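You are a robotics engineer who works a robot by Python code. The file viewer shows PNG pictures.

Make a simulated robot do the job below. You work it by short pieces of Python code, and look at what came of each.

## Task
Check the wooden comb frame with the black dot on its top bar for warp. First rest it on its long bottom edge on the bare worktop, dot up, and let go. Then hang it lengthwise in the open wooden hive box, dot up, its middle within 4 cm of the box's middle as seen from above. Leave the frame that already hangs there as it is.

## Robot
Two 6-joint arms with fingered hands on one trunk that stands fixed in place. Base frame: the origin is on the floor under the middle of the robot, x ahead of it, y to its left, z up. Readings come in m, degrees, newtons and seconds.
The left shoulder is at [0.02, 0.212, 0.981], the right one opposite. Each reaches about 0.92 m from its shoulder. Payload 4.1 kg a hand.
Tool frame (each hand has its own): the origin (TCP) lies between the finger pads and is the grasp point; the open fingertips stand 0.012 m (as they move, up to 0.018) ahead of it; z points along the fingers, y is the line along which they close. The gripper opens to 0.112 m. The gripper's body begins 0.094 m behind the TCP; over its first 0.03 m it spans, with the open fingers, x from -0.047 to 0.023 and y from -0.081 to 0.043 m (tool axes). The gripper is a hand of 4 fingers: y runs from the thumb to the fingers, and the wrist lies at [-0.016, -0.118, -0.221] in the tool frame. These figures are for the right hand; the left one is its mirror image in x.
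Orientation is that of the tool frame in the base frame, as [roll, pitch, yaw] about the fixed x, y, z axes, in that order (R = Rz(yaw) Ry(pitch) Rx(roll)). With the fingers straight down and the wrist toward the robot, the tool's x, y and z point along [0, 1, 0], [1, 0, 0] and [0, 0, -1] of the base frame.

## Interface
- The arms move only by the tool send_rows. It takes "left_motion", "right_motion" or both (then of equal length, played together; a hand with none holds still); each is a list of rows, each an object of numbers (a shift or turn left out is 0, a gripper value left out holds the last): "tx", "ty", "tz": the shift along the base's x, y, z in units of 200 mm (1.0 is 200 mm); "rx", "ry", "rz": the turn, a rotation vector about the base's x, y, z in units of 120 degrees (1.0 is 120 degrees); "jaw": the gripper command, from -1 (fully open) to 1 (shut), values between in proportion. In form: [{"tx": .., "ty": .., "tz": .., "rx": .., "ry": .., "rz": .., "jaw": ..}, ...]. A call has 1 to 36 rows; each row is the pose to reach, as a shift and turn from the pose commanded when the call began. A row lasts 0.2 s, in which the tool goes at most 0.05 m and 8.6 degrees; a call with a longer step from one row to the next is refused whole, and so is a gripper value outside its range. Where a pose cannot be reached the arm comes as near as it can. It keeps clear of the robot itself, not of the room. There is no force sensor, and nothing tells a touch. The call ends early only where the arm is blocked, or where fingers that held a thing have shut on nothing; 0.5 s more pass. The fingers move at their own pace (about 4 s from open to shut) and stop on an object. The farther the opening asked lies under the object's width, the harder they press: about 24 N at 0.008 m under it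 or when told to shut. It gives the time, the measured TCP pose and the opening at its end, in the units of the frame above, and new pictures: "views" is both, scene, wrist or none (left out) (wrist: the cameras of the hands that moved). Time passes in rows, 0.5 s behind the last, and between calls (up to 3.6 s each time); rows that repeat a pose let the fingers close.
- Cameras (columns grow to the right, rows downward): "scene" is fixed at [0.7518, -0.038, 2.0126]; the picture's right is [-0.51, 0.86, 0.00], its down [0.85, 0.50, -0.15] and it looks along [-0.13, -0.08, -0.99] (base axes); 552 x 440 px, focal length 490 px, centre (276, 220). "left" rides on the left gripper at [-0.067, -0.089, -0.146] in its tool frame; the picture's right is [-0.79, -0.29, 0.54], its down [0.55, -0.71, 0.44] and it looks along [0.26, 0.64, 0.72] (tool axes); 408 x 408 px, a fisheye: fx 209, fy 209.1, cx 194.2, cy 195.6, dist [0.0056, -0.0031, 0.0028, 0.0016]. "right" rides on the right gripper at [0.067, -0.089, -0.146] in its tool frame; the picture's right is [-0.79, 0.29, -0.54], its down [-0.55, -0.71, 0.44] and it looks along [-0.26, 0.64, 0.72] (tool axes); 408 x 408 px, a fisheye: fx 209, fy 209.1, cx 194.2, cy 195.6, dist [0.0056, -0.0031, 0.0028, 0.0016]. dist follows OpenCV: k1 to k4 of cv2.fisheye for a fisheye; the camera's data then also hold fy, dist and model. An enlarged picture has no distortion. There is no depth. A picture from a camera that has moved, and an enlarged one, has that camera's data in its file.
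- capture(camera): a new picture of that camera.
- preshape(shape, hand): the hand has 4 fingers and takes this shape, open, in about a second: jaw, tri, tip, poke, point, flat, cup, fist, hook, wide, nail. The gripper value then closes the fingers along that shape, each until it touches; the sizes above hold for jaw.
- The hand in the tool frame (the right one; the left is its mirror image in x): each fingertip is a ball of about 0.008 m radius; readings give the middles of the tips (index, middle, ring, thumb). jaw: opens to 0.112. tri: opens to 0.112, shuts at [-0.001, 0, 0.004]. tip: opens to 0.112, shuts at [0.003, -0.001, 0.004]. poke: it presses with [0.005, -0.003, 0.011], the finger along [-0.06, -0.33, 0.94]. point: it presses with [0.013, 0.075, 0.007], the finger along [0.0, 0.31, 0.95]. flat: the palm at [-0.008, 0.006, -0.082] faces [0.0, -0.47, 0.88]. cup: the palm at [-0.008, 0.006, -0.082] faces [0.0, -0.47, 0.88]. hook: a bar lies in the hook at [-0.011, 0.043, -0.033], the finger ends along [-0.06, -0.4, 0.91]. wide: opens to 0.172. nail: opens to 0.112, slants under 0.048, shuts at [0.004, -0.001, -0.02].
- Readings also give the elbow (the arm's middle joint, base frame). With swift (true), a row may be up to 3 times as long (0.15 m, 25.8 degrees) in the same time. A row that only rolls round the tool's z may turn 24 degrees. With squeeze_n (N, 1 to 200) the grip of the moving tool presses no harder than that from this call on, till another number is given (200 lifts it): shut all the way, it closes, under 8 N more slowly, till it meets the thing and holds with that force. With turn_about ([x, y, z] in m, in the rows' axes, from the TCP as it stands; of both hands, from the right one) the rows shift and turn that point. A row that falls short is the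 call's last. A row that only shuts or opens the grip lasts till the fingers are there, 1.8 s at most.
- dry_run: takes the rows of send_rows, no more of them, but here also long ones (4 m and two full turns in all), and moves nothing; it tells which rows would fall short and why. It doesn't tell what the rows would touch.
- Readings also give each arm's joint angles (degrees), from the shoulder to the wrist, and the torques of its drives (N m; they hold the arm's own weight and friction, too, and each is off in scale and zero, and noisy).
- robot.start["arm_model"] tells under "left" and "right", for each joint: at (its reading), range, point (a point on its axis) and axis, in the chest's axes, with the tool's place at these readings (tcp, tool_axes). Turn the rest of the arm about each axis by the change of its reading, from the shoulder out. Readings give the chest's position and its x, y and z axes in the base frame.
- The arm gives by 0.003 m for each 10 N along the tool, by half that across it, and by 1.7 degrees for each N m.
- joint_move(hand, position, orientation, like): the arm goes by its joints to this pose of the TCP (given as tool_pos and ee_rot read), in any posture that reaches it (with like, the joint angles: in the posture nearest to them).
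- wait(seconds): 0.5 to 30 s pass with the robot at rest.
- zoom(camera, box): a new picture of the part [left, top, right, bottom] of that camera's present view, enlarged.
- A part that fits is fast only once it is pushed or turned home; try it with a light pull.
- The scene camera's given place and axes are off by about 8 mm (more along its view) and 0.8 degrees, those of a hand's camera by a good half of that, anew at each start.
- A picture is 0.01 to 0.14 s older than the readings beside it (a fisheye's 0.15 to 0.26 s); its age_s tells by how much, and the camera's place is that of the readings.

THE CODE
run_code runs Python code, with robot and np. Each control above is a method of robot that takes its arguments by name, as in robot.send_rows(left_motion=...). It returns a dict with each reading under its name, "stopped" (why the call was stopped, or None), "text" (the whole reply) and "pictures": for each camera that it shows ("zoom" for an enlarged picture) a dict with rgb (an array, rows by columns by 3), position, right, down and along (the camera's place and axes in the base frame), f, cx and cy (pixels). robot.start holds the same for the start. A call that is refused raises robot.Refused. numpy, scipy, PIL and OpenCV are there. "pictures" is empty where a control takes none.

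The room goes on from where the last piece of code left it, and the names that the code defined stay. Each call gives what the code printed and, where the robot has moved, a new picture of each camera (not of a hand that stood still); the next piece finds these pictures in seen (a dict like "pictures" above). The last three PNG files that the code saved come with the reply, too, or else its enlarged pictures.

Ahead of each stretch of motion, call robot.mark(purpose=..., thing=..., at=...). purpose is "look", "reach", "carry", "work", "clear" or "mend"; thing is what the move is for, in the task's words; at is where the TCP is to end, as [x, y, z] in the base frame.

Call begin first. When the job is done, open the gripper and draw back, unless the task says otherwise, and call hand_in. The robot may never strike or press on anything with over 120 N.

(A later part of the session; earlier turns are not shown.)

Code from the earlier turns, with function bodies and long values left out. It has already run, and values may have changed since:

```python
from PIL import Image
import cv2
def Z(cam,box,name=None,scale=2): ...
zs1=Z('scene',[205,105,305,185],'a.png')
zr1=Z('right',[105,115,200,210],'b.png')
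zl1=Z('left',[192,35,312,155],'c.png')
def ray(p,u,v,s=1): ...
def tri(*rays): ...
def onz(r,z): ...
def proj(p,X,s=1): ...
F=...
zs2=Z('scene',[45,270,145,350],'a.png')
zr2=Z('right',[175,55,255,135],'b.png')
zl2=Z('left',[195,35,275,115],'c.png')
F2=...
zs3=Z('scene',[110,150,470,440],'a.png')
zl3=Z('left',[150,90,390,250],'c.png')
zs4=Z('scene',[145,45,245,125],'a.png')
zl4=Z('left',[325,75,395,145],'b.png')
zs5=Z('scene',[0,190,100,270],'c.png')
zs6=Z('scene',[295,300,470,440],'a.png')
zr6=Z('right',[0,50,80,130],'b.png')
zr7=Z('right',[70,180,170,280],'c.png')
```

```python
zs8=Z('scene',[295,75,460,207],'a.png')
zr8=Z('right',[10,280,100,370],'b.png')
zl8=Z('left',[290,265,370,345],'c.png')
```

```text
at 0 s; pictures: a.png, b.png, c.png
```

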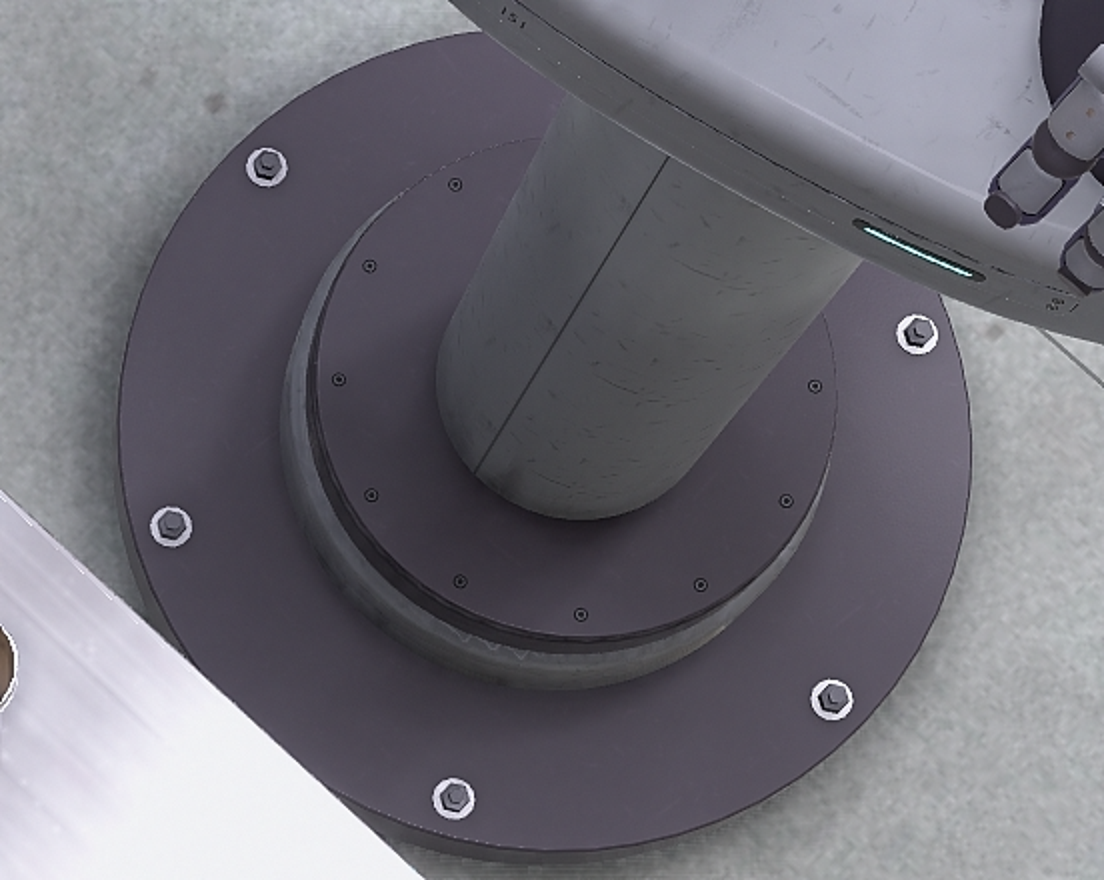

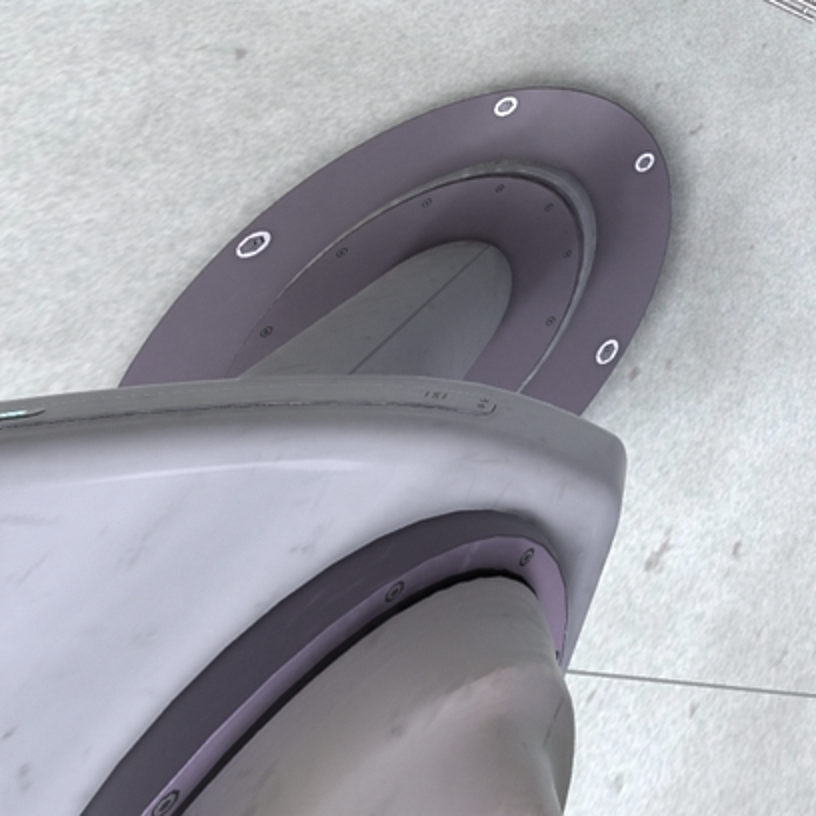

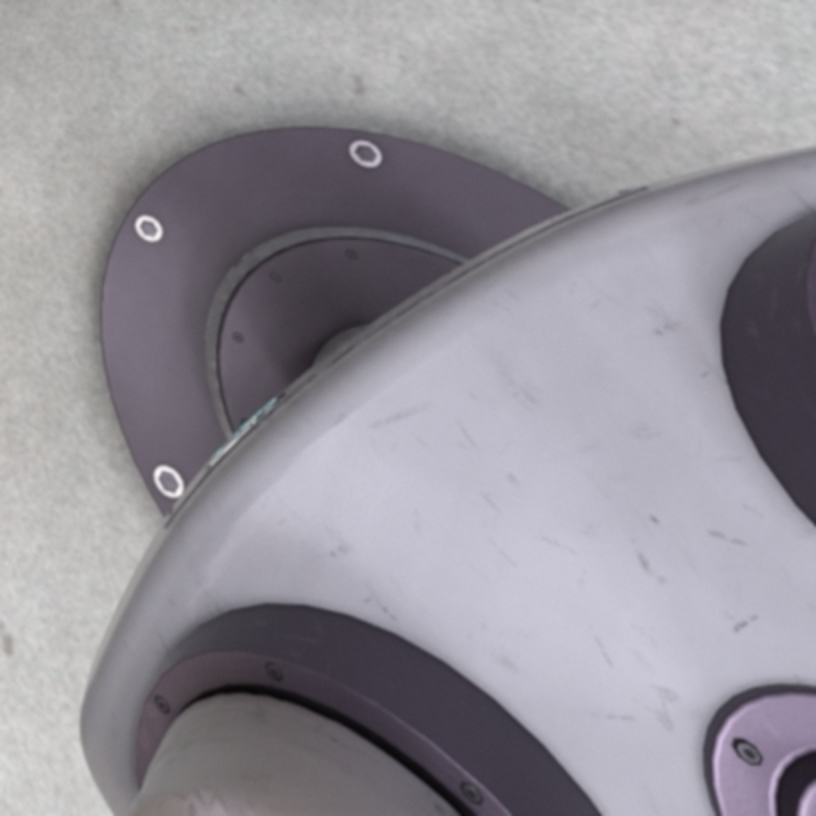

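```python
from scipy.optimize import least_squares
from scipy.spatial.transform import Rotation as Rot
OBS=[] # (name, cam, pic, u, v) in 2x pixel
def add(n,cam,p,uv,w=1.0):
    if uv: OBS.append((n,cam,p,uv[0],uv[1],w))
for k,v in F.items():
    for c,p,uv in zip(('scene','right','left'),(zs1,zr1,zl1),v): add(k,c,p,uv,1 if k in('dot','nail') else (0.15 if k=='boxNL' else .5))
for k,v in F2.items():
    for c,p,uv in zip(('scene','right','left'),(zs2,zr2,zl2),v): add(k,c,p,uv,1 if k in('nail2',) else .5)
add('tabNR','scene',zs4,(559,130));add('tabNR','left',zl4,(509,545))
add('boxNRin','scene',zs4,(460,229),.5)
add('boxNR','scene',zs4,(394,168),.5)
add('boxFR','scene',zs5,(29,440),.5);add('boxFR','left',zl2,(654,113),.5)
add('boxFRin','scene',zs5,(96,508),.5);add('boxFRin','left',zl2,(626,138),.5)
add('ledgeFR','scene',zs5,(240,420),.5);add('ledgeFR','left',zl2,(652,169),.5)
add('floorFR','scene',zs5,(572,500),.5);add('floorFR','left',zl2,(703,412),.5)
add('ledgeNR','scene',zs4,(382,351),.5);add('ledgeNR','left',zl4,(253,345),.5)
add('spat1','scene',zs6,(568,212),.4);add('spat1','right',zr6,(409,699),.4)
add('spat2','scene',zs6,(697,320),.4);add('spat2','right',zr6,(330,646),.4)
add('tine1','scene',zs6,(918,176),.5);add('tine1','right',zr6,(141,655),.5)
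add('tine2','scene',zs6,(1062,303),.5);add('tine2','right',zr6,(22,587),.5)
add('boxNLb','scene',zs1,(887,783),.4);add('boxNLb','right',zr7,(277,268),.4);add('boxNLb','left',zl3,(333,453),.3)
for i,uv in zip((-90,-30,30,90,150),[(266.5,167),(171,526.5),(454,799),(832,700),(917,334)]): add('bolt%d'%i,'scene',zs8,uv)
for i,uv in zip((-90,-30,30,90),[(607,351),(644.5,162),(505.5,106),(253,244.5)]): add('bolt%d'%i,'right',zr8,uv)
for i,uv in zip((-30,30,90),[(365.5,153.5),(149,228),(168.5,481.5)]): add('bolt%d'%i,'left',zl8,uv)
CAMS=['scene','right','left']
def camR(p): return np.array([p['right'],p['down'],p['along']]).T
def corr(p,e):
    R=camR(p); U,_,Vt=np.linalg.svd(R); R=U@Vt
    R2=R@Rot.from_rotvec(e[3:]).as_matrix()
    q=dict(p); q['position']=np.array(p['position'])+R@e[:3]; q['right'],q['down'],q['along']=R2.T
    return q
SAMEZ=[['dot','nail','nail2','lug-','lug+','flug-','flug+'],['boxNL','boxNLin','boxFL','boxFLin','boxNR','boxNRin','boxFR','boxFRin'],['ledgeFR','ledgeNR'],['floorFR','boxNLb']]
KNOWN={}
def BA():
    names=sorted(set(o[0] for o in OBS))
    X0=[]
    for n in names:
        rs=[ray(o[2],o[3],o[4],2) for o in OBS if o[0]==n]
        X0.append(KNOWN[n][0] if n in KNOWN else tri(*rs)[0] if len(rs)>1 else onz(rs[0],1.077))
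    x0=np.r_[np.zeros(18),0.24,0.03,np.ravel(X0)]
    def res(x,verbose=False):
        E=dict(zip(CAMS,x[:18].reshape(3,6)));P=dict(zip(names,x[20:].reshape(-1,3)));r=[]
        for c in CAMS:
            s=1 if c=='scene' else .55
            r+=list(E[c][:3]/(np.array([.005,.005,.008])*s))+list(E[c][3:]/(np.radians(.5)*s))
        for n,c,p,u,v,w in OBS:
            o,d=ray(corr(p,E[c]),u,v,2); t=P[n]-o; t/=np.linalg.norm(t)
            e=np.cross(t,d)/(.0004 if c=='scene' else .0008)*w; r+=list(e)
            if verbose and np.linalg.norm(e)>1.5: print('res',n,c,np.linalg.norm(e).round(1))
        for n in names:
            if n.startswith('bolt'):
                a=np.radians(int(n[4:])); r+=list((P[n]-[x[18]*np.cos(a),x[18]*np.sin(a),x[19]])/.0007)
            if n in KNOWN: r+=list((P[n]-KNOWN[n][0])/KNOWN[n][1])
        for g in SAMEZ:
            z=np.array([P[n][2] for n in g]); r+=list((z-z.mean())/.0007)
        r+=list((P['ledgeFR'][:2]-P['floorFR'][:2])/.001)
        return np.array(r)
    s=least_squares(res,x0); res(s.x,True)
    cov=np.linalg.inv(s.jac.T@s.jac); sd=np.sqrt(np.diag(cov))
    E=dict(zip(CAMS,s.x[:18].reshape(3,6)));P=dict(zip(names,s.x[20:].reshape(-1,3)))
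    print('cost',s.cost,'bolt',s.x[18:20])
    for c in CAMS: print(c,E[c][:3].round(4),np.degrees(E[c][3:]).round(2))
    for n,q in zip(names,sd[20:].reshape(-1,3)): print(n,P[n].round(4),q.round(4))
    return E,P
for i in (-30,30,90): print(tri(*[ray(o[2],o[3],o[4],2) for o in OBS if o[0]=='bolt%d'%i]))
E,P=BA()
```

```text
(array([ 0.1807, -0.1685,  0.0907]), [0.0037, 0.0067, 0.0043])
(array([0.2403, 0.0614, 0.0895]), [0.0031, 0.0052, 0.0034])
(array([0.0688, 0.23  , 0.0798]), [0.0034, 0.0054, 0.0049])
res dot scene 2.1
res dot left 2.5
res nail scene 2.9
res nail left 2.5
res boxNLin scene 1.7
res boxNLin left 2.2
res nail2 right 2.1
res boxFLin left 1.8
res tabNR left 1.6
res boxFR scene 2.0
res boxFR left 4.7
res boxFRin scene 2.2
res boxFRin left 4.9
res ledgeFR left 3.0
res floorFR scene 2.6
res floorFR left 2.2
res boxNLb scene 2.4
res boxNLb right 2.1
res bolt-90 scene 8.0
res bolt-30 scene 6.9
res bolt30 scene 7.4
res bolt90 scene 4.7
res bolt150 scene 12.6
res bolt-90 right 7.5
res bolt-30 right 5.3
res bolt30 right 5.3
res bolt90 right 6.7
res bolt-30 left 7.1
res bolt30 left 3.6
res bolt90 left 7.6
cost 2441.7575331990683 bolt [0.23182265 0.13362605]
scene [0.0542 0.0082 0.0035] [ -1.21   0.72 -10.59]
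right [-0.0071 -0.011   0.001 ] [ 5.26 -6.49 -5.46]
left [ 0.0116 -0.0004 -0.022 ] [-6.37 -5.48 -5.73]
bolt-30 [ 0.1946 -0.1228  0.1345] [0.0015 0.001  0.0111]
bolt-90 [-0.0074 -0.2288  0.1359] [0.0006 0.0017 0.0111]
bolt150 [-0.1991  0.1231  0.1332] [0.0015 0.001  0.0111]
bolt30 [0.2048 0.1084 0.1324] [0.0015 0.001  0.0111]
bolt90 [0.0083 0.2349 0.1322] [0.0006 0.0018 0.0111]
boxFL [ 0.9887 -0.1249  1.0776] [0.0061 0.0019 0.0036]
boxFLin [ 0.9874 -0.1417  1.0774] [0.006  0.002  0.0036]
boxFR [ 0.969  -0.4128  1.076 ] [0.006  0.0033 0.0037]
boxFRin [ 0.9699 -0.3964  1.076 ] [0.006  0.0032 0.0037]
boxNL [ 0.515  -0.0997  1.0772] [0.0033 0.0019 0.0037]
boxNLb [ 0.515  -0.0931  0.9313] [0.0031 0.0014 0.0046]
boxNLin [ 0.5152 -0.1156  1.0782] [0.0029 0.0015 0.0036]
boxNR [ 0.5018 -0.389   1.0771] [0.0031 0.0029 0.0037]
boxNRin [ 0.5024 -0.3724  1.0771] [0.0031 0.0028 0.0037]
dot [ 0.5898 -0.1506  1.2098] [0.0033 0.0017 0.003 ]
floorFR [ 0.947  -0.3931  0.9299] [0.0059 0.0031 0.0046]
flug+ [ 0.9785 -0.1602  1.2091] [0.0059 0.0021 0.0031]
flug- [ 0.9772 -0.1821  1.2087] [0.0059 0.0021 0.0031]
hang lug+ [ 0.5219 -0.1305  1.0766] [0.003  0.0015 0.0038]
ledgeFR [ 0.9476 -0.3948  1.0588] [0.0059 0.0032 0.0039]
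ledgeNR [ 0.5239 -0.3756  1.0581] [0.0031 0.0028 0.0039]
lug+ [ 0.523  -0.136   1.2093] [0.0029 0.0016 0.003 ]
lug- [ 0.5215 -0.1578  1.2083] [0.0029 0.0017 0.003 ]
nail [ 0.5498 -0.1484  1.2098] [0.003  0.0016 0.003 ]
nail2 [ 0.9514 -0.17    1.2094] [0.0057 0.002  0.003 ]
spat1 [0.6362 0.2897 0.9555] [0.0038 0.0029 0.0048]
spat2 [0.6361 0.3425 0.9655] [0.0038 0.0032 0.0048]
tabNR [ 0.4319 -0.4395  0.9145] [0.0027 0.0031 0.0047]
tine1 [0.55   0.3706 0.9639] [0.0032 0.0033 0.0047]
tine2 [0.5516 0.4324 0.9666] [0.0032 0.0037 0.0047]
at 0 s; pictures: none, as the robot has not moved
```

```python
def BA(quiet=False):
    names=sorted(set(o[0] for o in OBS))
    X0=[]
    for n in names:
        rs=[ray(o[2],o[3],o[4],2) for o in OBS if o[0]==n]
        X0.append(KNOWN[n][0] if n in KNOWN else tri(*rs)[0] if len(rs)>1 else onz(rs[0],1.077))
    x0=np.r_[np.zeros(18),0.24,0.08,-13,0,0,np.ravel(X0)]
    def res(x,verbose=False):
        E=dict(zip(CAMS,x[:18].reshape(3,6)));P=dict(zip(names,x[23:].reshape(-1,3)));r=[]
        for c in CAMS:
            s=1 if c=='scene' else .55
            r+=list(E[c][:3]/(np.array([.005,.005,.008])*s))+list(E[c][3:]/(np.radians(.5)*s))
        r+=list(x[21:23]/.002)
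        cache={}
        for n,c,p,u,v,w in OBS:
            if id(p) not in cache: cache[id(p)]=corr(p,E[c])
            o,d=ray(cache[id(p)],u,v,2); t=P[n]-o; t/=np.linalg.norm(t)
            e=(t-d)/(.0004 if c=='scene' else .0008)*w; r+=list(e)
            if verbose and np.linalg.norm(e)>1.5: print('res',n,c,np.linalg.norm(e).round(1))
        for n in names:
            if n.startswith('bolt'):
                a=np.radians(int(n[4:])+x[20]); r+=list((P[n]-[x[21]+x[18]*np.cos(a),x[22]+x[18]*np.sin(a),x[19]])/.0007)
            if n in KNOWN: r+=list((P[n]-KNOWN[n][0])/KNOWN[n][1])
        for g in SAMEZ:
            z=np.array([P[n][2] for n in g]); r+=list((z-z.mean())/.0007)
        r+=list((P['ledgeFR'][:2]-P['floorFR'][:2])/.001)
        return np.array(r)
    s=least_squares(res,x0,x_scale='jac'); res(s.x,True)
    cov=np.linalg.inv(s.jac.T@s.jac); sd=np.sqrt(np.diag(cov))
    E=dict(zip(CAMS,s.x[:18].reshape(3,6)));P=dict(zip(names,s.x[23:].reshape(-1,3)))
    print('cost',s.cost,'bolt',s.x[18:23])
    for c in CAMS: print(c,E[c][:3].round(4),np.degrees(E[c][3:]).round(2))
    if not quiet:
        for n,q in zip(names,sd[23:].reshape(-1,3)): print(n,P[n].round(4),q.round(4))
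    return E,P
E,P=BA()
```

```text
res boxNLin left 2.0
cost 17.199406545090298 bolt [ 2.41109363e-01  6.98976881e-02 -1.44702132e+01  1.77552023e-03
 -2.80411661e-04]
scene [-0.0008 -0.0012 -0.0079] [-0.14 -0.02 -0.22]
right [0.     0.0024 0.0014] [-0.38 -0.19  0.24]
left [-0.0009  0.0022 -0.0031] [-0.22  0.05 -0.29]
bolt-30 [ 0.1738 -0.1692  0.0699] [0.0019 0.0022 0.0121]
bolt-90 [-0.0584 -0.2337  0.0699] [0.0022 0.0025 0.0122]
bolt150 [-0.1702  0.1685  0.0699] [0.0027 0.0024 0.0122]
bolt30 [0.2342 0.0642 0.0699] [0.0021 0.002  0.0121]
bolt90 [0.0621 0.2332 0.0699] [0.0019 0.0027 0.0121]
boxFL [ 0.9885 -0.2661  1.0699] [0.006  0.0032 0.0037]
boxFLin [ 0.9845 -0.283   1.07  ] [0.006  0.0033 0.0037]
boxFR [ 0.92   -0.5604  1.0701] [0.0057 0.0047 0.0038]
boxFRin [ 0.9237 -0.5434  1.07  ] [0.0058 0.0046 0.0038]
boxNL [ 0.512  -0.1561  1.0701] [0.0032 0.0023 0.0038]
boxNLb [ 0.5129 -0.1554  0.9241] [0.003  0.002  0.0048]
boxNLin [ 0.5098 -0.1721  1.0706] [0.0029 0.002  0.0037]
boxNR [ 0.4442 -0.4494  1.0701] [0.003  0.0034 0.0038]
boxNRin [ 0.4482 -0.4323  1.0701] [0.0029 0.0033 0.0038]
dot [ 0.5792 -0.2149  1.2052] [0.0032 0.0022 0.003 ]
floorFR [ 0.8992 -0.5372  0.9243] [0.0057 0.0045 0.0048]
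flug+ [ 0.9729 -0.2948  1.2047] [0.0058 0.0033 0.0031]
flug- [ 0.9678 -0.317   1.2046] [0.0058 0.0033 0.0031]
hang lug+ [ 0.5146 -0.1884  1.0678] [0.0029 0.002  0.0039]
ledgeFR [ 0.8995 -0.5365  1.059 ] [0.0056 0.0045 0.004 ]
ledgeNR [ 0.4729 -0.4365  1.0591] [0.003  0.0034 0.004 ]
lug+ [ 0.5142 -0.1883  1.2046] [0.0028 0.002  0.0031]
lug- [ 0.509  -0.21    1.2043] [0.0028 0.0021 0.0031]
nail [ 0.5392 -0.2055  1.2053] [0.0029 0.0021 0.0031]
nail2 [ 0.9436 -0.2999  1.2052] [0.0056 0.0032 0.0031]
spat1 [0.7065 0.2124 0.9211] [0.0043 0.003  0.0051]
spat2 [0.7159 0.2666 0.9289] [0.0044 0.0033 0.0051]
tabNR [ 0.3692 -0.489   0.9181] [0.0026 0.0036 0.0048]
tine1 [0.6335 0.3107 0.9254] [0.0038 0.0034 0.005 ]
tine2 [0.6464 0.3736 0.9252] [0.004  0.0038 0.005 ]
at 0 s; pictures: none, as the robot has not moved
```

```python
d=P['nail2']-P['nail']; yaw0=np.arctan2(d[1],d[0]); print('yaw',np.degrees(yaw0),'nails',np.linalg.norm(d))
U=np.array([np.cos(yaw0),np.sin(yaw0),0]);N=np.array([-U[1],U[0],0]);EZ=np.array([0,0,1.])
B=np.array([U,N,EZ])
def L(X): return (B@np.array(X)).round(4)
def W(u,n,z): return u*U+n*N+z*EZ
for k in P:
    if not k.startswith('bolt'): print(k,L(P[k]))
def cray(c,p,u,v,s=2): return ray(corr(p,E[c]),u,v,s)
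def onplane(r,nrm,c):
    o,d=r; return o+d*(c-o@nrm)/(d@nrm)
n0=L(P['nail'])[1]
print('bar edges',L(onz(cray('scene',zs1,353,438),1.205)),L(onz(cray('scene',zs1,400,605),1.205)),L(onz(cray('right',zr1,590,88),1.205)),L(onz(cray('right',zr1,700,155),1.205)))
print('bar bottom',L(onplane(cray('scene',zs1,600,442),N,n0+.0125)),L(onplane(cray('scene',zs2,497,494),N,n0+.0125)),L(onplane(cray('left',zl2,540,555),N,n0+.0125)),L(onplane(cray('left',zl2,148,291),N,n0+.0125)))
print('rebate',L(onz(cray('scene',zs4,443,250),1.07)),L(onz(cray('scene',zs5,121,489),1.07)),L(onz(cray('scene',zs1,813,546),1.07)),L(onz(cray('scene',zs2,654,668),1.07)))
for nm,uv,z in [('tray',(575,80),.935),('tray',(85,590),.935),('cook',(475,598),.95),('cook',(285,805),.95),('bowl',(612,518),.97),('edge',(800,215),.92),('edge',(1066,460),.92),('faredge',(200,805),.92)]:
    print(nm,L(onz(cray('scene',zs3,*uv),z)))
AM=robot.start['arm_model']['right'];CH=np.array(robot.start['chest position'])
def FK(q,pts=False):
    R=np.eye(3);t=np.zeros(3);out=[]
    for i in range(7):
        ax=np.array(AM['axis'][i]);p=np.array(AM['point'][i])
        out.append(R@p+t+CH)
        if not ax.any(): continue
        Ri=Rot.from_rotvec(ax/np.linalg.norm(ax)*np.radians(q[i]-AM['at'][i])).as_matrix()
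        t=t+R@(p-Ri@p);R=R@Ri
    T=R@np.array(AM['tcp'])+t+CH;RT=R@np.array(AM['tool_axes']).T
    return (T,RT,out) if pts else (T,RT)
def IK(T,RT,q0):
    idx=[0,1,3,4,5,6];rg=np.array(AM['range'])[idx]
    def f(x):
        q=np.zeros(7);q[idx]=x;a,b=FK(q)
        return np.r_[(a-T)*1000,np.degrees(Rot.from_matrix(b@RT.T).as_rotvec())*3]
    s=least_squares(f,np.clip(np.array(q0)[idx],rg[:,0]+.1,rg[:,1]-.1),bounds=(rg[:,0],rg[:,1]))
    q=np.zeros(7);q[idx]=s.x;return q,np.linalg.norm(s.fun)
def Rg(a,s=1):
    a=np.radians(a);z=np.cos(a)*U-np.sin(a)*EZ;y=s*N;return np.array([np.cross(y,z),y,z]).T
for s in (1,-1):
  for a in (25,30,35,40,45):
    for nm,X in [('lift',W(.779,-.078,1.225)),('overbox',W(.779,-.186,1.225)),('side',W(.76,.03,1.225)),('table',W(.74,.12,1.047)),('hang',W(.779,-.186,1.058))]:
        q,e=IK(X,Rg(a,s),AM['at']);print(s,a,nm,q.round(0),round(e,1))
```

```text
yaw -13.140381828924252 nails 0.4152620355796027
boxFL [ 1.0231 -0.0344  1.0699]
boxFLin [ 1.023  -0.0518  1.07  ]
boxFR [ 1.0233 -0.3366  1.0701]
boxFRin [ 1.023  -0.3192  1.07  ]
boxNL [ 0.5341 -0.0356  1.0701]
boxNLb [ 0.5348 -0.0348  0.9241]
boxNLin [ 0.5356 -0.0517  1.0706]
boxNR [ 0.5348 -0.3366  1.0701]
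boxNRin [ 0.5347 -0.3191  1.0701]
dot [ 0.6129 -0.0776  1.2052]
floorFR [ 0.9978 -0.3187  0.9243]
flug+ [ 1.0145 -0.0659  1.2047]
flug- [ 1.0146 -0.0887  1.2046]
hang lug+ [ 0.5439 -0.0664  1.0678]
ledgeFR [ 0.9979 -0.318   1.059 ]
ledgeNR [ 0.5598 -0.3176  1.0591]
lug+ [ 0.5435 -0.0665  1.2046]
lug- [ 0.5434 -0.0888  1.2043]
nail [ 0.5718 -0.0775  1.2053]
nail2 [ 0.987  -0.0775  1.2052]
spat1 [0.6397 0.3674 0.9211]
spat2 [0.6366 0.4224 0.9289]
tabNR [ 0.4707 -0.3922  0.9181]
tine1 [0.5463 0.4466 0.9254]
tine2 [0.5446 0.5107 0.9252]
bar edges [ 0.6056 -0.0897  1.205 ] [ 0.6198 -0.0655  1.205 ] [ 0.6053 -0.0654  1.205 ] [ 0.6106 -0.0883  1.205 ]
bar bottom [ 0.5763 -0.065   1.1896] [ 0.9817 -0.065   1.1904] [ 0.5896 -0.065   1.1897] [ 0.983  -0.065   1.1875]
rebate [ 0.5398 -0.3185  1.07  ] [ 1.0178 -0.3182  1.07  ] [ 0.5397 -0.052   1.07  ] [ 1.018  -0.0525  1.07  ]
tray [ 0.5183 -0.0122  0.935 ]
tray [ 1.0297 -0.0083  0.935 ]
cook [0.8403 0.1949 0.95  ]
cook [1.0303 0.1969 0.95  ]
bowl [0.7338 0.2249 0.97  ]
edge [0.4739 0.1785 0.92  ]
edge [0.4736 0.4402 0.92  ]
faredge [1.08   0.1553 0.92  ]
1 25 lift [   4.   31.    0.   60. -143.  -34.   43.] 0.0
1 25 overbox [  15.   29.    0.   58. -136.  -45.   34.] 0.0
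1 25 side [-20.  35.   0.  54.  -3.  29. -92.] 0.0
1 25 table [ -12.   42.    0.   81. -164.    3.   67.] 20.3
1 25 hang [ 17.  29.   0.  93. -92. -31. -20.] 0.0
1 30 lift [   4.   35.    0.   47. -153.  -45.   56.] 0.0
1 30 overbox [   2.   38.    0.   23.   20.   64. -112.] 0.0
1 30 side [-20.  39.   0.  43.  -2.  40. -89.] 0.0
1 30 table [-21.  42.   0.  79. -12.   2. -78.] 6.9
1 30 hang [  18.   30.    0.   87. -107.  -32.   -2.] 0.0
1 35 lift [ -9.  47.   0.  11.   8.  67. -97.] 2.3
1 35 overbox [   2.   44.    0.    9.   17.   73. -105.] 7.3
1 35 side [-20.  46.   0.  24.  -2.  56. -87.] 0.0
1 35 table [-20.  42.   0.  82. -47.   2. -40.] 0.0
1 35 hang [  19.   31.    0.   80. -122.  -35.   15.] 0.0
1 40 lift [ -9.  47.   0.  11.   7.  68. -94.] 13.0
1 40 overbox [   1.   43.    0.   10.   15.   74. -102.] 17.8
1 40 side [-20.  50.   0.  13.  -1.  63. -84.] 9.2
1 40 table [ -10.   44.    0.   72. -155.  -16.   65.] 0.0
1 40 hang [  19.   34.    0.   71. -134.  -41.   31.] 0.0
1 45 lift [-10.  47.   0.  11.   6.  69. -91.] 23.8
1 45 overbox [  1.  43.   0.  10.  14.  74. -99.] 28.4
1 45 side [-20.  50.   0.  13.  -1.  65. -82.] 20.0
1 45 table [  -9.   46.    0.   62. -164.  -26.   77.] 0.2
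1 45 hang [  19.   37.    0.   61. -143.  -49.   43.] 0.0
-1 25 lift [-22.  46.   0.  57. -89.  77. 165.] 0.0
-1 25 overbox [-13.  34.   0.  73. -93.  68. 170.] 0.0
-1 25 side [-31.  65.   0.  25. -87.  85. 152.] 4.7
-1 25 table [-33.  80.   0.  30. -86.  89. 172.] 8.2
-1 25 hang [ -8.  41.   0.  80. -89.  66. 172.] 43.8
-1 30 lift [-23.  50.   0.  46. -84.  80. 154.] 0.0
-1 30 overbox [-14.  36.   0.  66. -87.  70. 160.] 0.0
-1 30 side [-31.  64.   0.  25. -84.  85. 148.] 12.7
-1 30 table [-33.  75.   0.  38. -83.  88. 172.] 0.6
-1 30 hang [ -8.  41.   0.  81. -89.  66. 172.] 29.9
-1 35 lift [-24.  58.   0.  25. -79.  84. 138.] 3.1
-1 35 overbox [-15.  39.   0.  57. -81.  74. 149.] 0.0
-1 35 side [-31.  63.   0.  25. -82.  85. 145.] 21.2
-1 35 table [-33.  79.   0.  25. -80.  89. 160.] 3.2
-1 35 hang [ -8.  40.   0.  82. -89.  66. 172.] 15.9
-1 40 lift [-24.  58.   0.  25. -77.  84. 134.] 12.6
-1 40 overbox [-16.  45.   0.  42. -76.  79. 137.] 0.0
-1 40 side [-31.  62.   0.  25. -79.  86. 141.] 30.1
-1 40 table [-33.  78.   0.  25. -77.  89. 156.] 10.0
-1 40 hang [ -9.  40.   0.  83. -88.  66. 172.] 2.0
-1 45 lift [-24.  57.   0.  25. -75.  85. 131.] 22.5
-1 45 overbox [-16.  52.   0.  25. -72.  83. 123.] 6.2
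-1 45 side [-31.  62.   0.  25. -77.  86. 138.] 39.4
-1 45 table [-33.  77.   0.  25. -74.  89. 152.] 17.5
-1 45 hang [ -9.  41.   0.  78. -83.  68. 164.] 0.0
at 0 s; pictures: none, as the robot has not moved
```

```python
def Rz(d): return Rot.from_euler('z',d,degrees=True).as_matrix()
def cond(q):
    idx=[0,1,3,4,5,6];T,R=FK(q);J=[]
    for i in idx:
        q2=np.array(q,float);q2[i]+=.01;a,b=FK(q2);J.append(np.r_[(a-T),.25*Rot.from_matrix(b@R.T).as_rotvec()]/np.radians(.01))
    return np.linalg.svd(np.array(J))[1][-1]
def track(q,T1,R1,n=10):
    T0,R0=FK(q);rv=Rot.from_matrix(R1@R0.T).as_rotvec();em=0;cm=9
    for s in np.linspace(0,1,n+1)[1:]:
        q,e=IK(T0+(T1-T0)*s,Rot.from_rotvec(rv*s).as_matrix()@R0,q);em=max(em,e);cm=min(cm,cond(q))
    return q,round(em,1),round(cm,3)
qg0=np.array([4,35,0,47,27,45,-124.])
for a in (28,30,32,34,36):
    q,e=IK(W(.779,-.0775,1.192),Rg(a),qg0);print('a',a,'grasp',q.round(0),round(e,1),cond(q).round(3))
    for nm,X in [('lift',W(.779,-.0775,1.212)),('over',W(.779,-.186,1.205)),('over-.17',W(.779,-.17,1.205))]:
        r=track(q,X,Rg(a));print('   ',nm,r[0].round(0),r[1:])
    for n_ in (-.165,-.186,-.205):
        r2=track(r[0],W(.779,n_,1.054),Rg(a));print('    hang',n_,r2[0].round(0),r2[1:])
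    for u_,n_,y_ in [(.78,.1,0),(.80,.1,0),(.78,.12,0),(.78,.1,8),(.78,.1,-8)]:
        r=track(q,W(.76,.05,1.21),Rg(a));r2=track(r[0],W(u_,n_,1.043),Rz(y_)@Rg(a));print('    table',u_,n_,y_,r2[0].round(0),r2[1:])
```

```text
a 28 grasp [  -8.   33.    0.   50.   15.   39. -110.] 0.0 0.06
    lift [  -8.   34.    0.   44.   13.   43. -107.] (np.float64(0.0), np.float64(0.052))
    over [   4.   32.    0.   39.   24.   53. -119.] (np.float64(0.0), np.float64(0.047))
    over-.17 [   2.   32.    0.   41.   22.   51. -118.] (np.float64(0.0), np.float64(0.05))
    hang -0.165 [   9.   32.    0.   66.   46.   33. -148.] (np.float64(0.0), np.float64(0.056))
    hang -0.186 [  11.   32.    0.   65.   46.   36. -149.] (np.float64(0.0), np.float64(0.056))
    hang -0.205 [  13.   32.    0.   64.   47.   38. -149.] (np.float64(0.0), np.float64(0.055))
    table 0.78 0.1 0 [-18.  46.   0.  69.  -1.   5. -91.] (np.float64(0.0), np.float64(0.009))
    table 0.8 0.1 0 [-17.  49.   0.  61.   4.  10. -97.] (np.float64(0.0), np.float64(0.022))
    table 0.78 0.12 0 [-20.  47.   0.  71. -17.   2. -75.] (np.float64(1.4), np.float64(0.0))
    table 0.78 0.1 8 [ -15.   47.    0.   58.   30.   20. -126.] (np.float64(0.0), np.float64(0.043))
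    table 0.78 0.1 -8 [  -9.   46.    0.   73. -164.    2.   70.] (np.float64(4.2), np.float64(0.0))
a 30 grasp [  -8.   34.    0.   46.   13.   42. -107.] 0.0 0.055
    lift [  -8.   36.    0.   40.   11.   47. -105.] (np.float64(0.0), np.float64(0.046))
    over [   3.   34.    0.   34.   22.   57. -116.] (np.float64(0.0), np.float64(0.04))
    over-.17 [   2.   34.    0.   36.   21.   55. -114.] (np.float64(0.0), np.float64(0.043))
    hang -0.165 [   8.   32.    0.   65.   42.   35. -143.] (np.float64(0.0), np.float64(0.05))
    hang -0.186 [  11.   32.    0.   63.   43.   37. -144.] (np.float64(0.0), np.float64(0.05))
    hang -0.205 [  13.   32.    0.   62.   43.   40. -145.] (np.float64(0.0), np.float64(0.05))
    table 0.78 0.1 0 [-18.  46.   0.  67.  -1.   8. -90.] (np.float64(0.0), np.float64(0.017))
    table 0.8 0.1 0 [-17.  50.   0.  58.   3.  13. -95.] (np.float64(0.0), np.float64(0.029))
    table 0.78 0.12 0 [-20.  48.   0.  68. -13.   6. -78.] (np.float64(0.0), np.float64(0.009))
    table 0.78 0.1 8 [ -15.   48.    0.   56.   25.   23. -121.] (np.float64(0.0), np.float64(0.048))
    table 0.78 0.1 -8 [  -9.   46.    0.   72. -164.   -1.   71.] (np.float64(2.1), np.float64(0.0))
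a 32 grasp [  -8.   36.    0.   43.   12.   46. -105.] 0.0 0.049
    lift [  -9.   38.    0.   35.   10.   51. -102.] (np.float64(0.0), np.float64(0.038))
    over [   3.   37.    0.   28.   20.   62. -112.] (np.float64(0.0), np.float64(0.03))
    over-.17 [   1.   36.    0.   31.   19.   59. -111.] (np.float64(0.0), np.float64(0.034))
    hang -0.165 [   8.   33.    0.   63.   38.   36. -138.] (np.float64(0.0), np.float64(0.044))
    hang -0.186 [  10.   33.    0.   62.   39.   39. -139.] (np.float64(0.0), np.float64(0.043))
    hang -0.205 [  12.   33.    0.   60.   40.   41. -140.] (np.float64(0.0), np.float64(0.043))
    table 0.78 0.1 0 [-18.  47.   0.  65.  -1.  12. -89.] (np.float64(0.0), np.float64(0.024))
    table 0.8 0.1 0 [-17.  50.   0.  56.   2.  17. -93.] (np.float64(0.0), np.float64(0.036))
    table 0.78 0.12 0 [-20.  48.   0.  64.  -8.  11. -82.] (np.float64(0.0), np.float64(0.02))
    table 0.78 0.1 8 [ -15.   48.    0.   54.   22.   25. -116.] (np.float64(0.0), np.float64(0.046))
    table 0.78 0.1 -8 [  -9.   46.    0.   72. -159.   -3.   67.] (np.float64(0.0), np.float64(0.0))
a 34 grasp [  -8.   38.    0.   38.   11.   50. -102.] 0.0 0.042
    lift [  -9.   41.    0.   28.    9.   57. -100.] (np.float64(0.0), np.float64(0.027))
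    over [   3.   41.    0.   18.   18.   69. -109.] (np.float64(0.0), np.float64(0.015))
    over-.17 [   1.   40.    0.   23.   17.   65. -108.] (np.float64(0.0), np.float64(0.022))
    hang -0.165 [   7.   34.    0.   61.   35.   38. -133.] (np.float64(0.0), np.float64(0.035))
    hang -0.186 [  10.   33.    0.   60.   36.   41. -135.] (np.float64(0.0), np.float64(0.035))
    hang -0.205 [  12.   34.    0.   58.   37.   43. -136.] (np.float64(0.0), np.float64(0.035))
    table 0.78 0.1 0 [-18.  47.   0.  62.  -1.  16. -89.] (np.float64(0.0), np.float64(0.032))
    table 0.8 0.1 0 [-17.  51.   0.  53.   2.  21. -91.] (np.float64(0.0), np.float64(0.039))
    table 0.78 0.12 0 [-20.  49.   0.  60.  -5.  15. -83.] (np.float64(0.0), np.float64(0.029))
    table 0.78 0.1 8 [ -15.   49.    0.   52.   19.   28. -112.] (np.float64(0.0), np.float64(0.04))
    table 0.78 0.1 -8 [ -12.   46.    0.   77. -121.    1.   32.] (np.float64(0.0), np.float64(0.004))
a 36 grasp [  -8.   40.    0.   32.   10.   55. -100.] 0.0 0.033
    lift [ -9.  48.   0.  11.   8.  68. -97.] (np.float64(0.2), np.float64(0.0))
    over [   3.   45.    0.    9.   17.   74. -105.] (np.float64(3.0), np.float64(0.0))
    over-.17 [   1.   45.    0.    9.   16.   73. -104.] (np.float64(1.6), np.float64(0.0))
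    hang -0.165 [   7.   34.    0.   59.   32.   40. -129.] (np.float64(0.0), np.float64(0.028))
    hang -0.186 [   9.   34.    0.   58.   33.   43. -131.] (np.float64(0.0), np.float64(0.028))
    hang -0.205 [  11.   34.    0.   56.   34.   45. -132.] (np.float64(0.0), np.float64(0.027))
    table 0.78 0.1 0 [-18.  48.   0.  59.  -0.  19. -88.] (np.float64(0.0), np.float64(0.032))
    table 0.8 0.1 0 [-17.  52.   0.  49.   2.  25. -90.] (np.float64(0.0), np.float64(0.03))
    table 0.78 0.12 0 [-20.  50.   0.  57.  -4.  19. -83.] (np.float64(0.0), np.float64(0.032))
    table 0.78 0.1 8 [ -15.   50.    0.   49.   17.   31. -108.] (np.float64(0.0), np.float64(0.031))
    table 0.78 0.1 -8 [-16.  46.   0.  77. -75.   5. -10.] (np.float64(0.0), np.float64(0.004))
at 0 s; pictures: none, as the robot has not moved
```

```python
def Rrpy(r): return Rot.from_euler('xyz',r,degrees=True).as_matrix()
CMD=[np.array(robot.start['right_tool_pos']),Rrpy(robot.start['right_ee_rot'])]
def jw(w): return float(np.clip(1-2*w/.112,-1,1))
def rows(poses):
    out=[]
    for T,R,j in poses:
        t=(T-CMD[0])/.2; r=np.degrees(Rot.from_matrix(R@CMD[1].T).as_rotvec())/120
        d=dict(zip(('tx','ty','tz','rx','ry','rz'),map(float,np.r_[t,r])))
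        if j is not None: d['jaw']=float(j)
        out.append(d)
    return out
def show(r):
    print('stopped',r['stopped'],'t',r['clock'],'pos',L(r['right_tool_pos']),'cmd',L(CMD[0]),'rot err(u,n,z)',(B@np.degrees(Rot.from_matrix(Rrpy(r['right_ee_rot'])@CMD[1].T).as_rotvec())).round(2))
    print(' width',r['right_grip_width'],'q',r['right_joint angles'],'tau',r['right_joint torques'])
    print(' tips',r['right_fingertips'])
    print(' tips world',[list(L(np.array(r['right_tool_pos'])+Rrpy(r['right_ee_rot'])@np.array(t)).tolist()) for t in r['right_fingertips']])
def go(poses,**k):
    global LAST
    r=robot.send_rows(right_motion=rows(poses),**k)
    CMD[0],CMD[1]=poses[-1][0].copy(),poses[-1][1].copy(); LAST=r; show(r)
    if r['stopped']: print(r['text'])
    return r
def ease(n):
    s=np.linspace(0,1,n+1)[1:]; return .25*s+.75*(3*s**2-2*s**3)
def bez(ps,s):
    ps=[np.array(p,float) for p in ps]
    while len(ps)>1: ps=[a+(b-a)*s for a,b in zip(ps,ps[1:])]
    return ps[0]
def slerp(R0,R1,s): return Rot.from_rotvec(Rot.from_matrix(R1@R0.T).as_rotvec()*s).as_matrix()@R0
HB=np.array([[x,y,z] for x in(-.052,.026) for y in(-.073,0,.081) for z in(-.142,.012)]+[[.067,-.089,-.146]])
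def check(poses,q):
    Tp,Rp=CMD
    for T,R,j in poses:
        q,e=IK(T,R,q); H=(T+HB@R.T)@B.T; pts=FK(q,True)[2]
        print(L(T),'step',round(np.linalg.norm(T-Tp),3),round(np.degrees(Rot.from_matrix(R@Rp.T).magnitude()),1),q.round(0),round(e,1),'minz',H[:-1,2].min().round(3),'cam',H[-1].round(3),'j6',L(pts[5]).round(2))
        Tp,Rp=T,R
    return q
A=32;RG=Rg(A)
PRE=W(.745,-.0775,1.232)
path=[(bez([CMD[0],W(.50,-.12,1.285),W(.66,-.0775,1.285),PRE],s),slerp(CMD[1],RG,s),jw(.112-.042*s)) for s in ease(18)]
check(path,AM['at'])
print(robot.dry_run(right_motion=rows(path))['text'])
print(proj(robot.start['pictures']['left'],robot.start['pictures']['right']['position']),proj(robot.start['pictures']['scene'],robot.start['pictures']['right']['position']))
```

```text
[ 0.4453 -0.1436  1.2448] step 0.005 2.1 [-38.  -3.   0.  91. -44.  78.  46.] 0.0 minz 1.231 cam [ 0.351 -0.079  1.388] j6 [ 0.32 -0.16  1.46]
[ 0.4518 -0.141   1.2487] step 0.008 3.4 [-38.  -3.   0.  91. -45.  76.  43.] 0.0 minz 1.233 cam [ 0.351 -0.077  1.388] j6 [ 0.33 -0.16  1.47]
[ 0.4613 -0.1374  1.2535] step 0.011 4.5 [-38.  -2.   0.  90. -45.  74.  39.] 0.0 minz 1.234 cam [ 0.352 -0.075  1.387] j6 [ 0.33 -0.16  1.47]
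[ 0.4742 -0.1329  1.2586] step 0.015 5.4 [-37.  -1.   0.  90. -46.  72.  34.] 0.0 minz 1.236 cam [ 0.354 -0.074  1.385] j6 [ 0.33 -0.15  1.47]
[ 0.4904 -0.1275  1.2635] step 0.018 6.2 [-37.   0.   0.  89. -47.  68.  28.] 0.0 minz 1.237 cam [ 0.36  -0.073  1.381] j6 [ 0.34 -0.15  1.47]
[ 0.51   -0.1215  1.2677] step 0.021 6.9 [-35.   2.   0.  87. -47.  64.  22.] 0.0 minz 1.238 cam [ 0.369 -0.074  1.375] j6 [ 0.35 -0.15  1.46]
[ 0.5324 -0.115   1.2709] step 0.024 7.3 [-33.   3.   0.  86. -47.  59.  14.] 0.0 minz 1.238 cam [ 0.381 -0.077  1.368] j6 [ 0.37 -0.15  1.46]
[ 0.5572 -0.1084  1.2728] step 0.026 7.7 [-31.   5.   0.  84. -45.  54.   5.] 0.0 minz 1.237 cam [ 0.397 -0.081  1.358] j6 [ 0.39 -0.15  1.45]
[ 0.5833 -0.1019  1.273 ] step 0.027 7.8 [-29.   8.   0.  82. -43.  49.  -5.] 0.0 minz 1.235 cam [ 0.416 -0.088  1.348] j6 [ 0.41 -0.15  1.45]
[ 0.6099 -0.0959  1.2716] step 0.027 7.8 [-26.  10.   0.  79. -39.  44. -16.] 0.0 minz 1.233 cam [ 0.438 -0.096  1.335] j6 [ 0.43 -0.15  1.44]
[ 0.636  -0.0905  1.2686] step 0.027 7.7 [-24.  13.   0.  75. -33.  41. -29.] 0.0 minz 1.23 cam [ 0.461 -0.105  1.322] j6 [ 0.45 -0.16  1.43]
[ 0.6606 -0.0861  1.2641] step 0.025 7.3 [-21.  16.   0.  71. -25.  39. -43.] 0.0 minz 1.226 cam [ 0.485 -0.116  1.309] j6 [ 0.47 -0.16  1.42]
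[ 0.6829 -0.0826  1.2586] step 0.023 6.9 [-19.  19.   0.  66. -17.  38. -57.] 0.0 minz 1.222 cam [ 0.509 -0.126  1.296] j6 [ 0.5  -0.17  1.4 ]
[ 0.7022 -0.0802  1.2523] step 0.02 6.2 [-17.  22.   0.  61.  -9.  40. -70.] 0.0 minz 1.217 cam [ 0.531 -0.137  1.284] j6 [ 0.52 -0.18  1.39]
[ 0.7182 -0.0787  1.246 ] step 0.017 5.4 [-15.  25.   0.  56.  -2.  42. -82.] 0.0 minz 1.213 cam [ 0.55  -0.147  1.273] j6 [ 0.53 -0.18  1.38]
[ 0.7307 -0.0779  1.2401] step 0.014 4.5 [-13.  27.   0.  52.   3.  44. -90.] 0.0 minz 1.209 cam [ 0.566 -0.156  1.264] j6 [ 0.55 -0.19  1.37]
[ 0.7397 -0.0776  1.2352] step 0.01 3.4 [-12.  29.   0.  49.   6.  46. -96.] 0.0 minz 1.206 cam [ 0.578 -0.162  1.257] j6 [ 0.56 -0.19  1.37]
[ 0.745  -0.0775  1.232 ] step 0.006 2.1 [ -11.   30.    0.   47.    8.   47. -100.] 0.0 minz 1.204 cam [ 0.586 -0.166  1.253] j6 [ 0.57 -0.2   1.36]
every row is in reach
right fingertips at the last pose, as now bent (base frame): [[0.718, -0.183, 1.219], [0.73, -0.185, 1.238], [0.739, -0.187, 1.26], [0.694, -0.308, 1.23]]
[328.13977498   4.9345327 ] [358.0069125  -17.99233078]
at 0 s; pictures: scene
```

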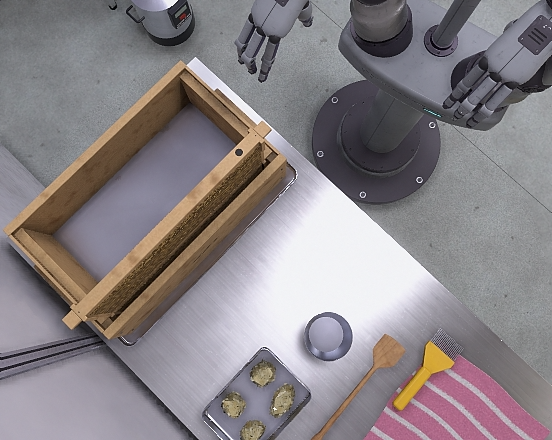

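```python
robot.mark(purpose='reach',thing='wooden comb frame with the black dot',at=W(.779,-.0775,1.195).tolist())
r=robot.preshape(shape='tri',hand='right');show(r)
r=go(path,views='both')
```

```text
stopped None t 0.9 pos [ 0.4416 -0.1452  1.2422] cmd [ 0.4416 -0.1452  1.2422] rot err(u,n,z) [0. 0. 0.]
 width 0.1119 q [-38.3, -3.7, 0.0, 92.3, -43.4, 78.4, 47.8] tau [-2.21, -3.05, -1.02, -5.98, -1.04, -0.49, 0.05]
 tips [[0.012, 0.0634, 0.0041], [-0.0107, 0.064, 0.0039], [-0.0274, -0.0184, -0.0379], [-0.0007, -0.0645, 0.0015]]
 tips world [[0.5047, -0.1321, 1.2381], [0.5058, -0.1548, 1.2383], [0.4237, -0.1729, 1.2801], [0.3771, -0.1471, 1.2407]]
stopped None t 5.0 pos [ 0.7438 -0.0776  1.2313] cmd [ 0.745  -0.0775  1.232 ] rot err(u,n,z) [ 0.   -0.1   0.14]
 width 0.0666 q [-10.7, 29.4, 0.0, 47.7, 8.8, 46.5, -100.7] tau [-5.54, -19.78, -0.92, -6.18, -0.05, -0.84, 0.07]
 tips [[0.0095, 0.0418, 0.0044], [-0.0109, 0.0421, 0.0037], [-0.0261, -0.0211, -0.0452], [-0.0001, -0.0414, 0.003]]
 tips world [[0.7424, -0.0358, 1.2209], [0.7526, -0.0355, 1.2386], [0.7193, -0.0988, 1.2773], [0.7465, -0.119, 1.2298]]
at 5 s; pictures: scene, right
```

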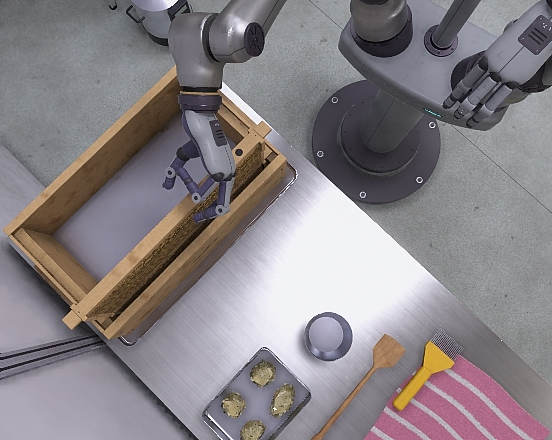

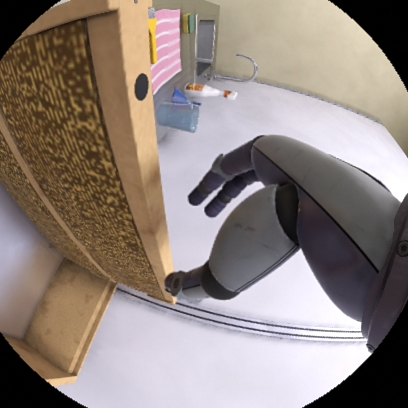

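```python
pre_seen=seen
def ZM(cam,box,name,pts=(),lines=()):
    z=robot.zoom(camera=cam,box=box)['pictures']['zoom']
    im=cv2.resize(z['rgb'].astype(np.uint8),None,fx=2,fy=2,interpolation=cv2.INTER_CUBIC);c=corr(z,E[cam])
    for X in pts:
        uv=proj(c,X,2)-.5
        if np.abs(uv).max()<5000: cv2.circle(im,tuple(int(round(k*8)) for k in uv),24,(255,0,0),1,cv2.LINE_AA,3)
    for a,b in lines:
        Q=[X for X in np.linspace(a,b,40) if (X-c['position'])@c['along']>.01]
        if len(Q)>1: cv2.polylines(im,[np.round((np.array([proj(c,X,2)-.5 for X in Q]))*8).astype(np.int32)],False,(0,160,255),1,cv2.LINE_AA,3)
    Image.fromarray(im).save(name);return z
def tips(r): return [np.array(r['right_tool_pos'])+Rrpy(r['right_ee_rot'])@np.array(t) for t in r['right_fingertips']]
PP=[v for k,v in P.items() if not k.startswith('bolt')]
zr9=ZM('right',[100,45,185,130],'a.png',PP)
zr10=ZM('right',[35,240,190,395],'b.png',PP)
zs9=ZM('scene',[145,145,255,233],'c.png',tips(LAST))
```

```text
at 5 s; pictures: a.png, b.png, c.png
```

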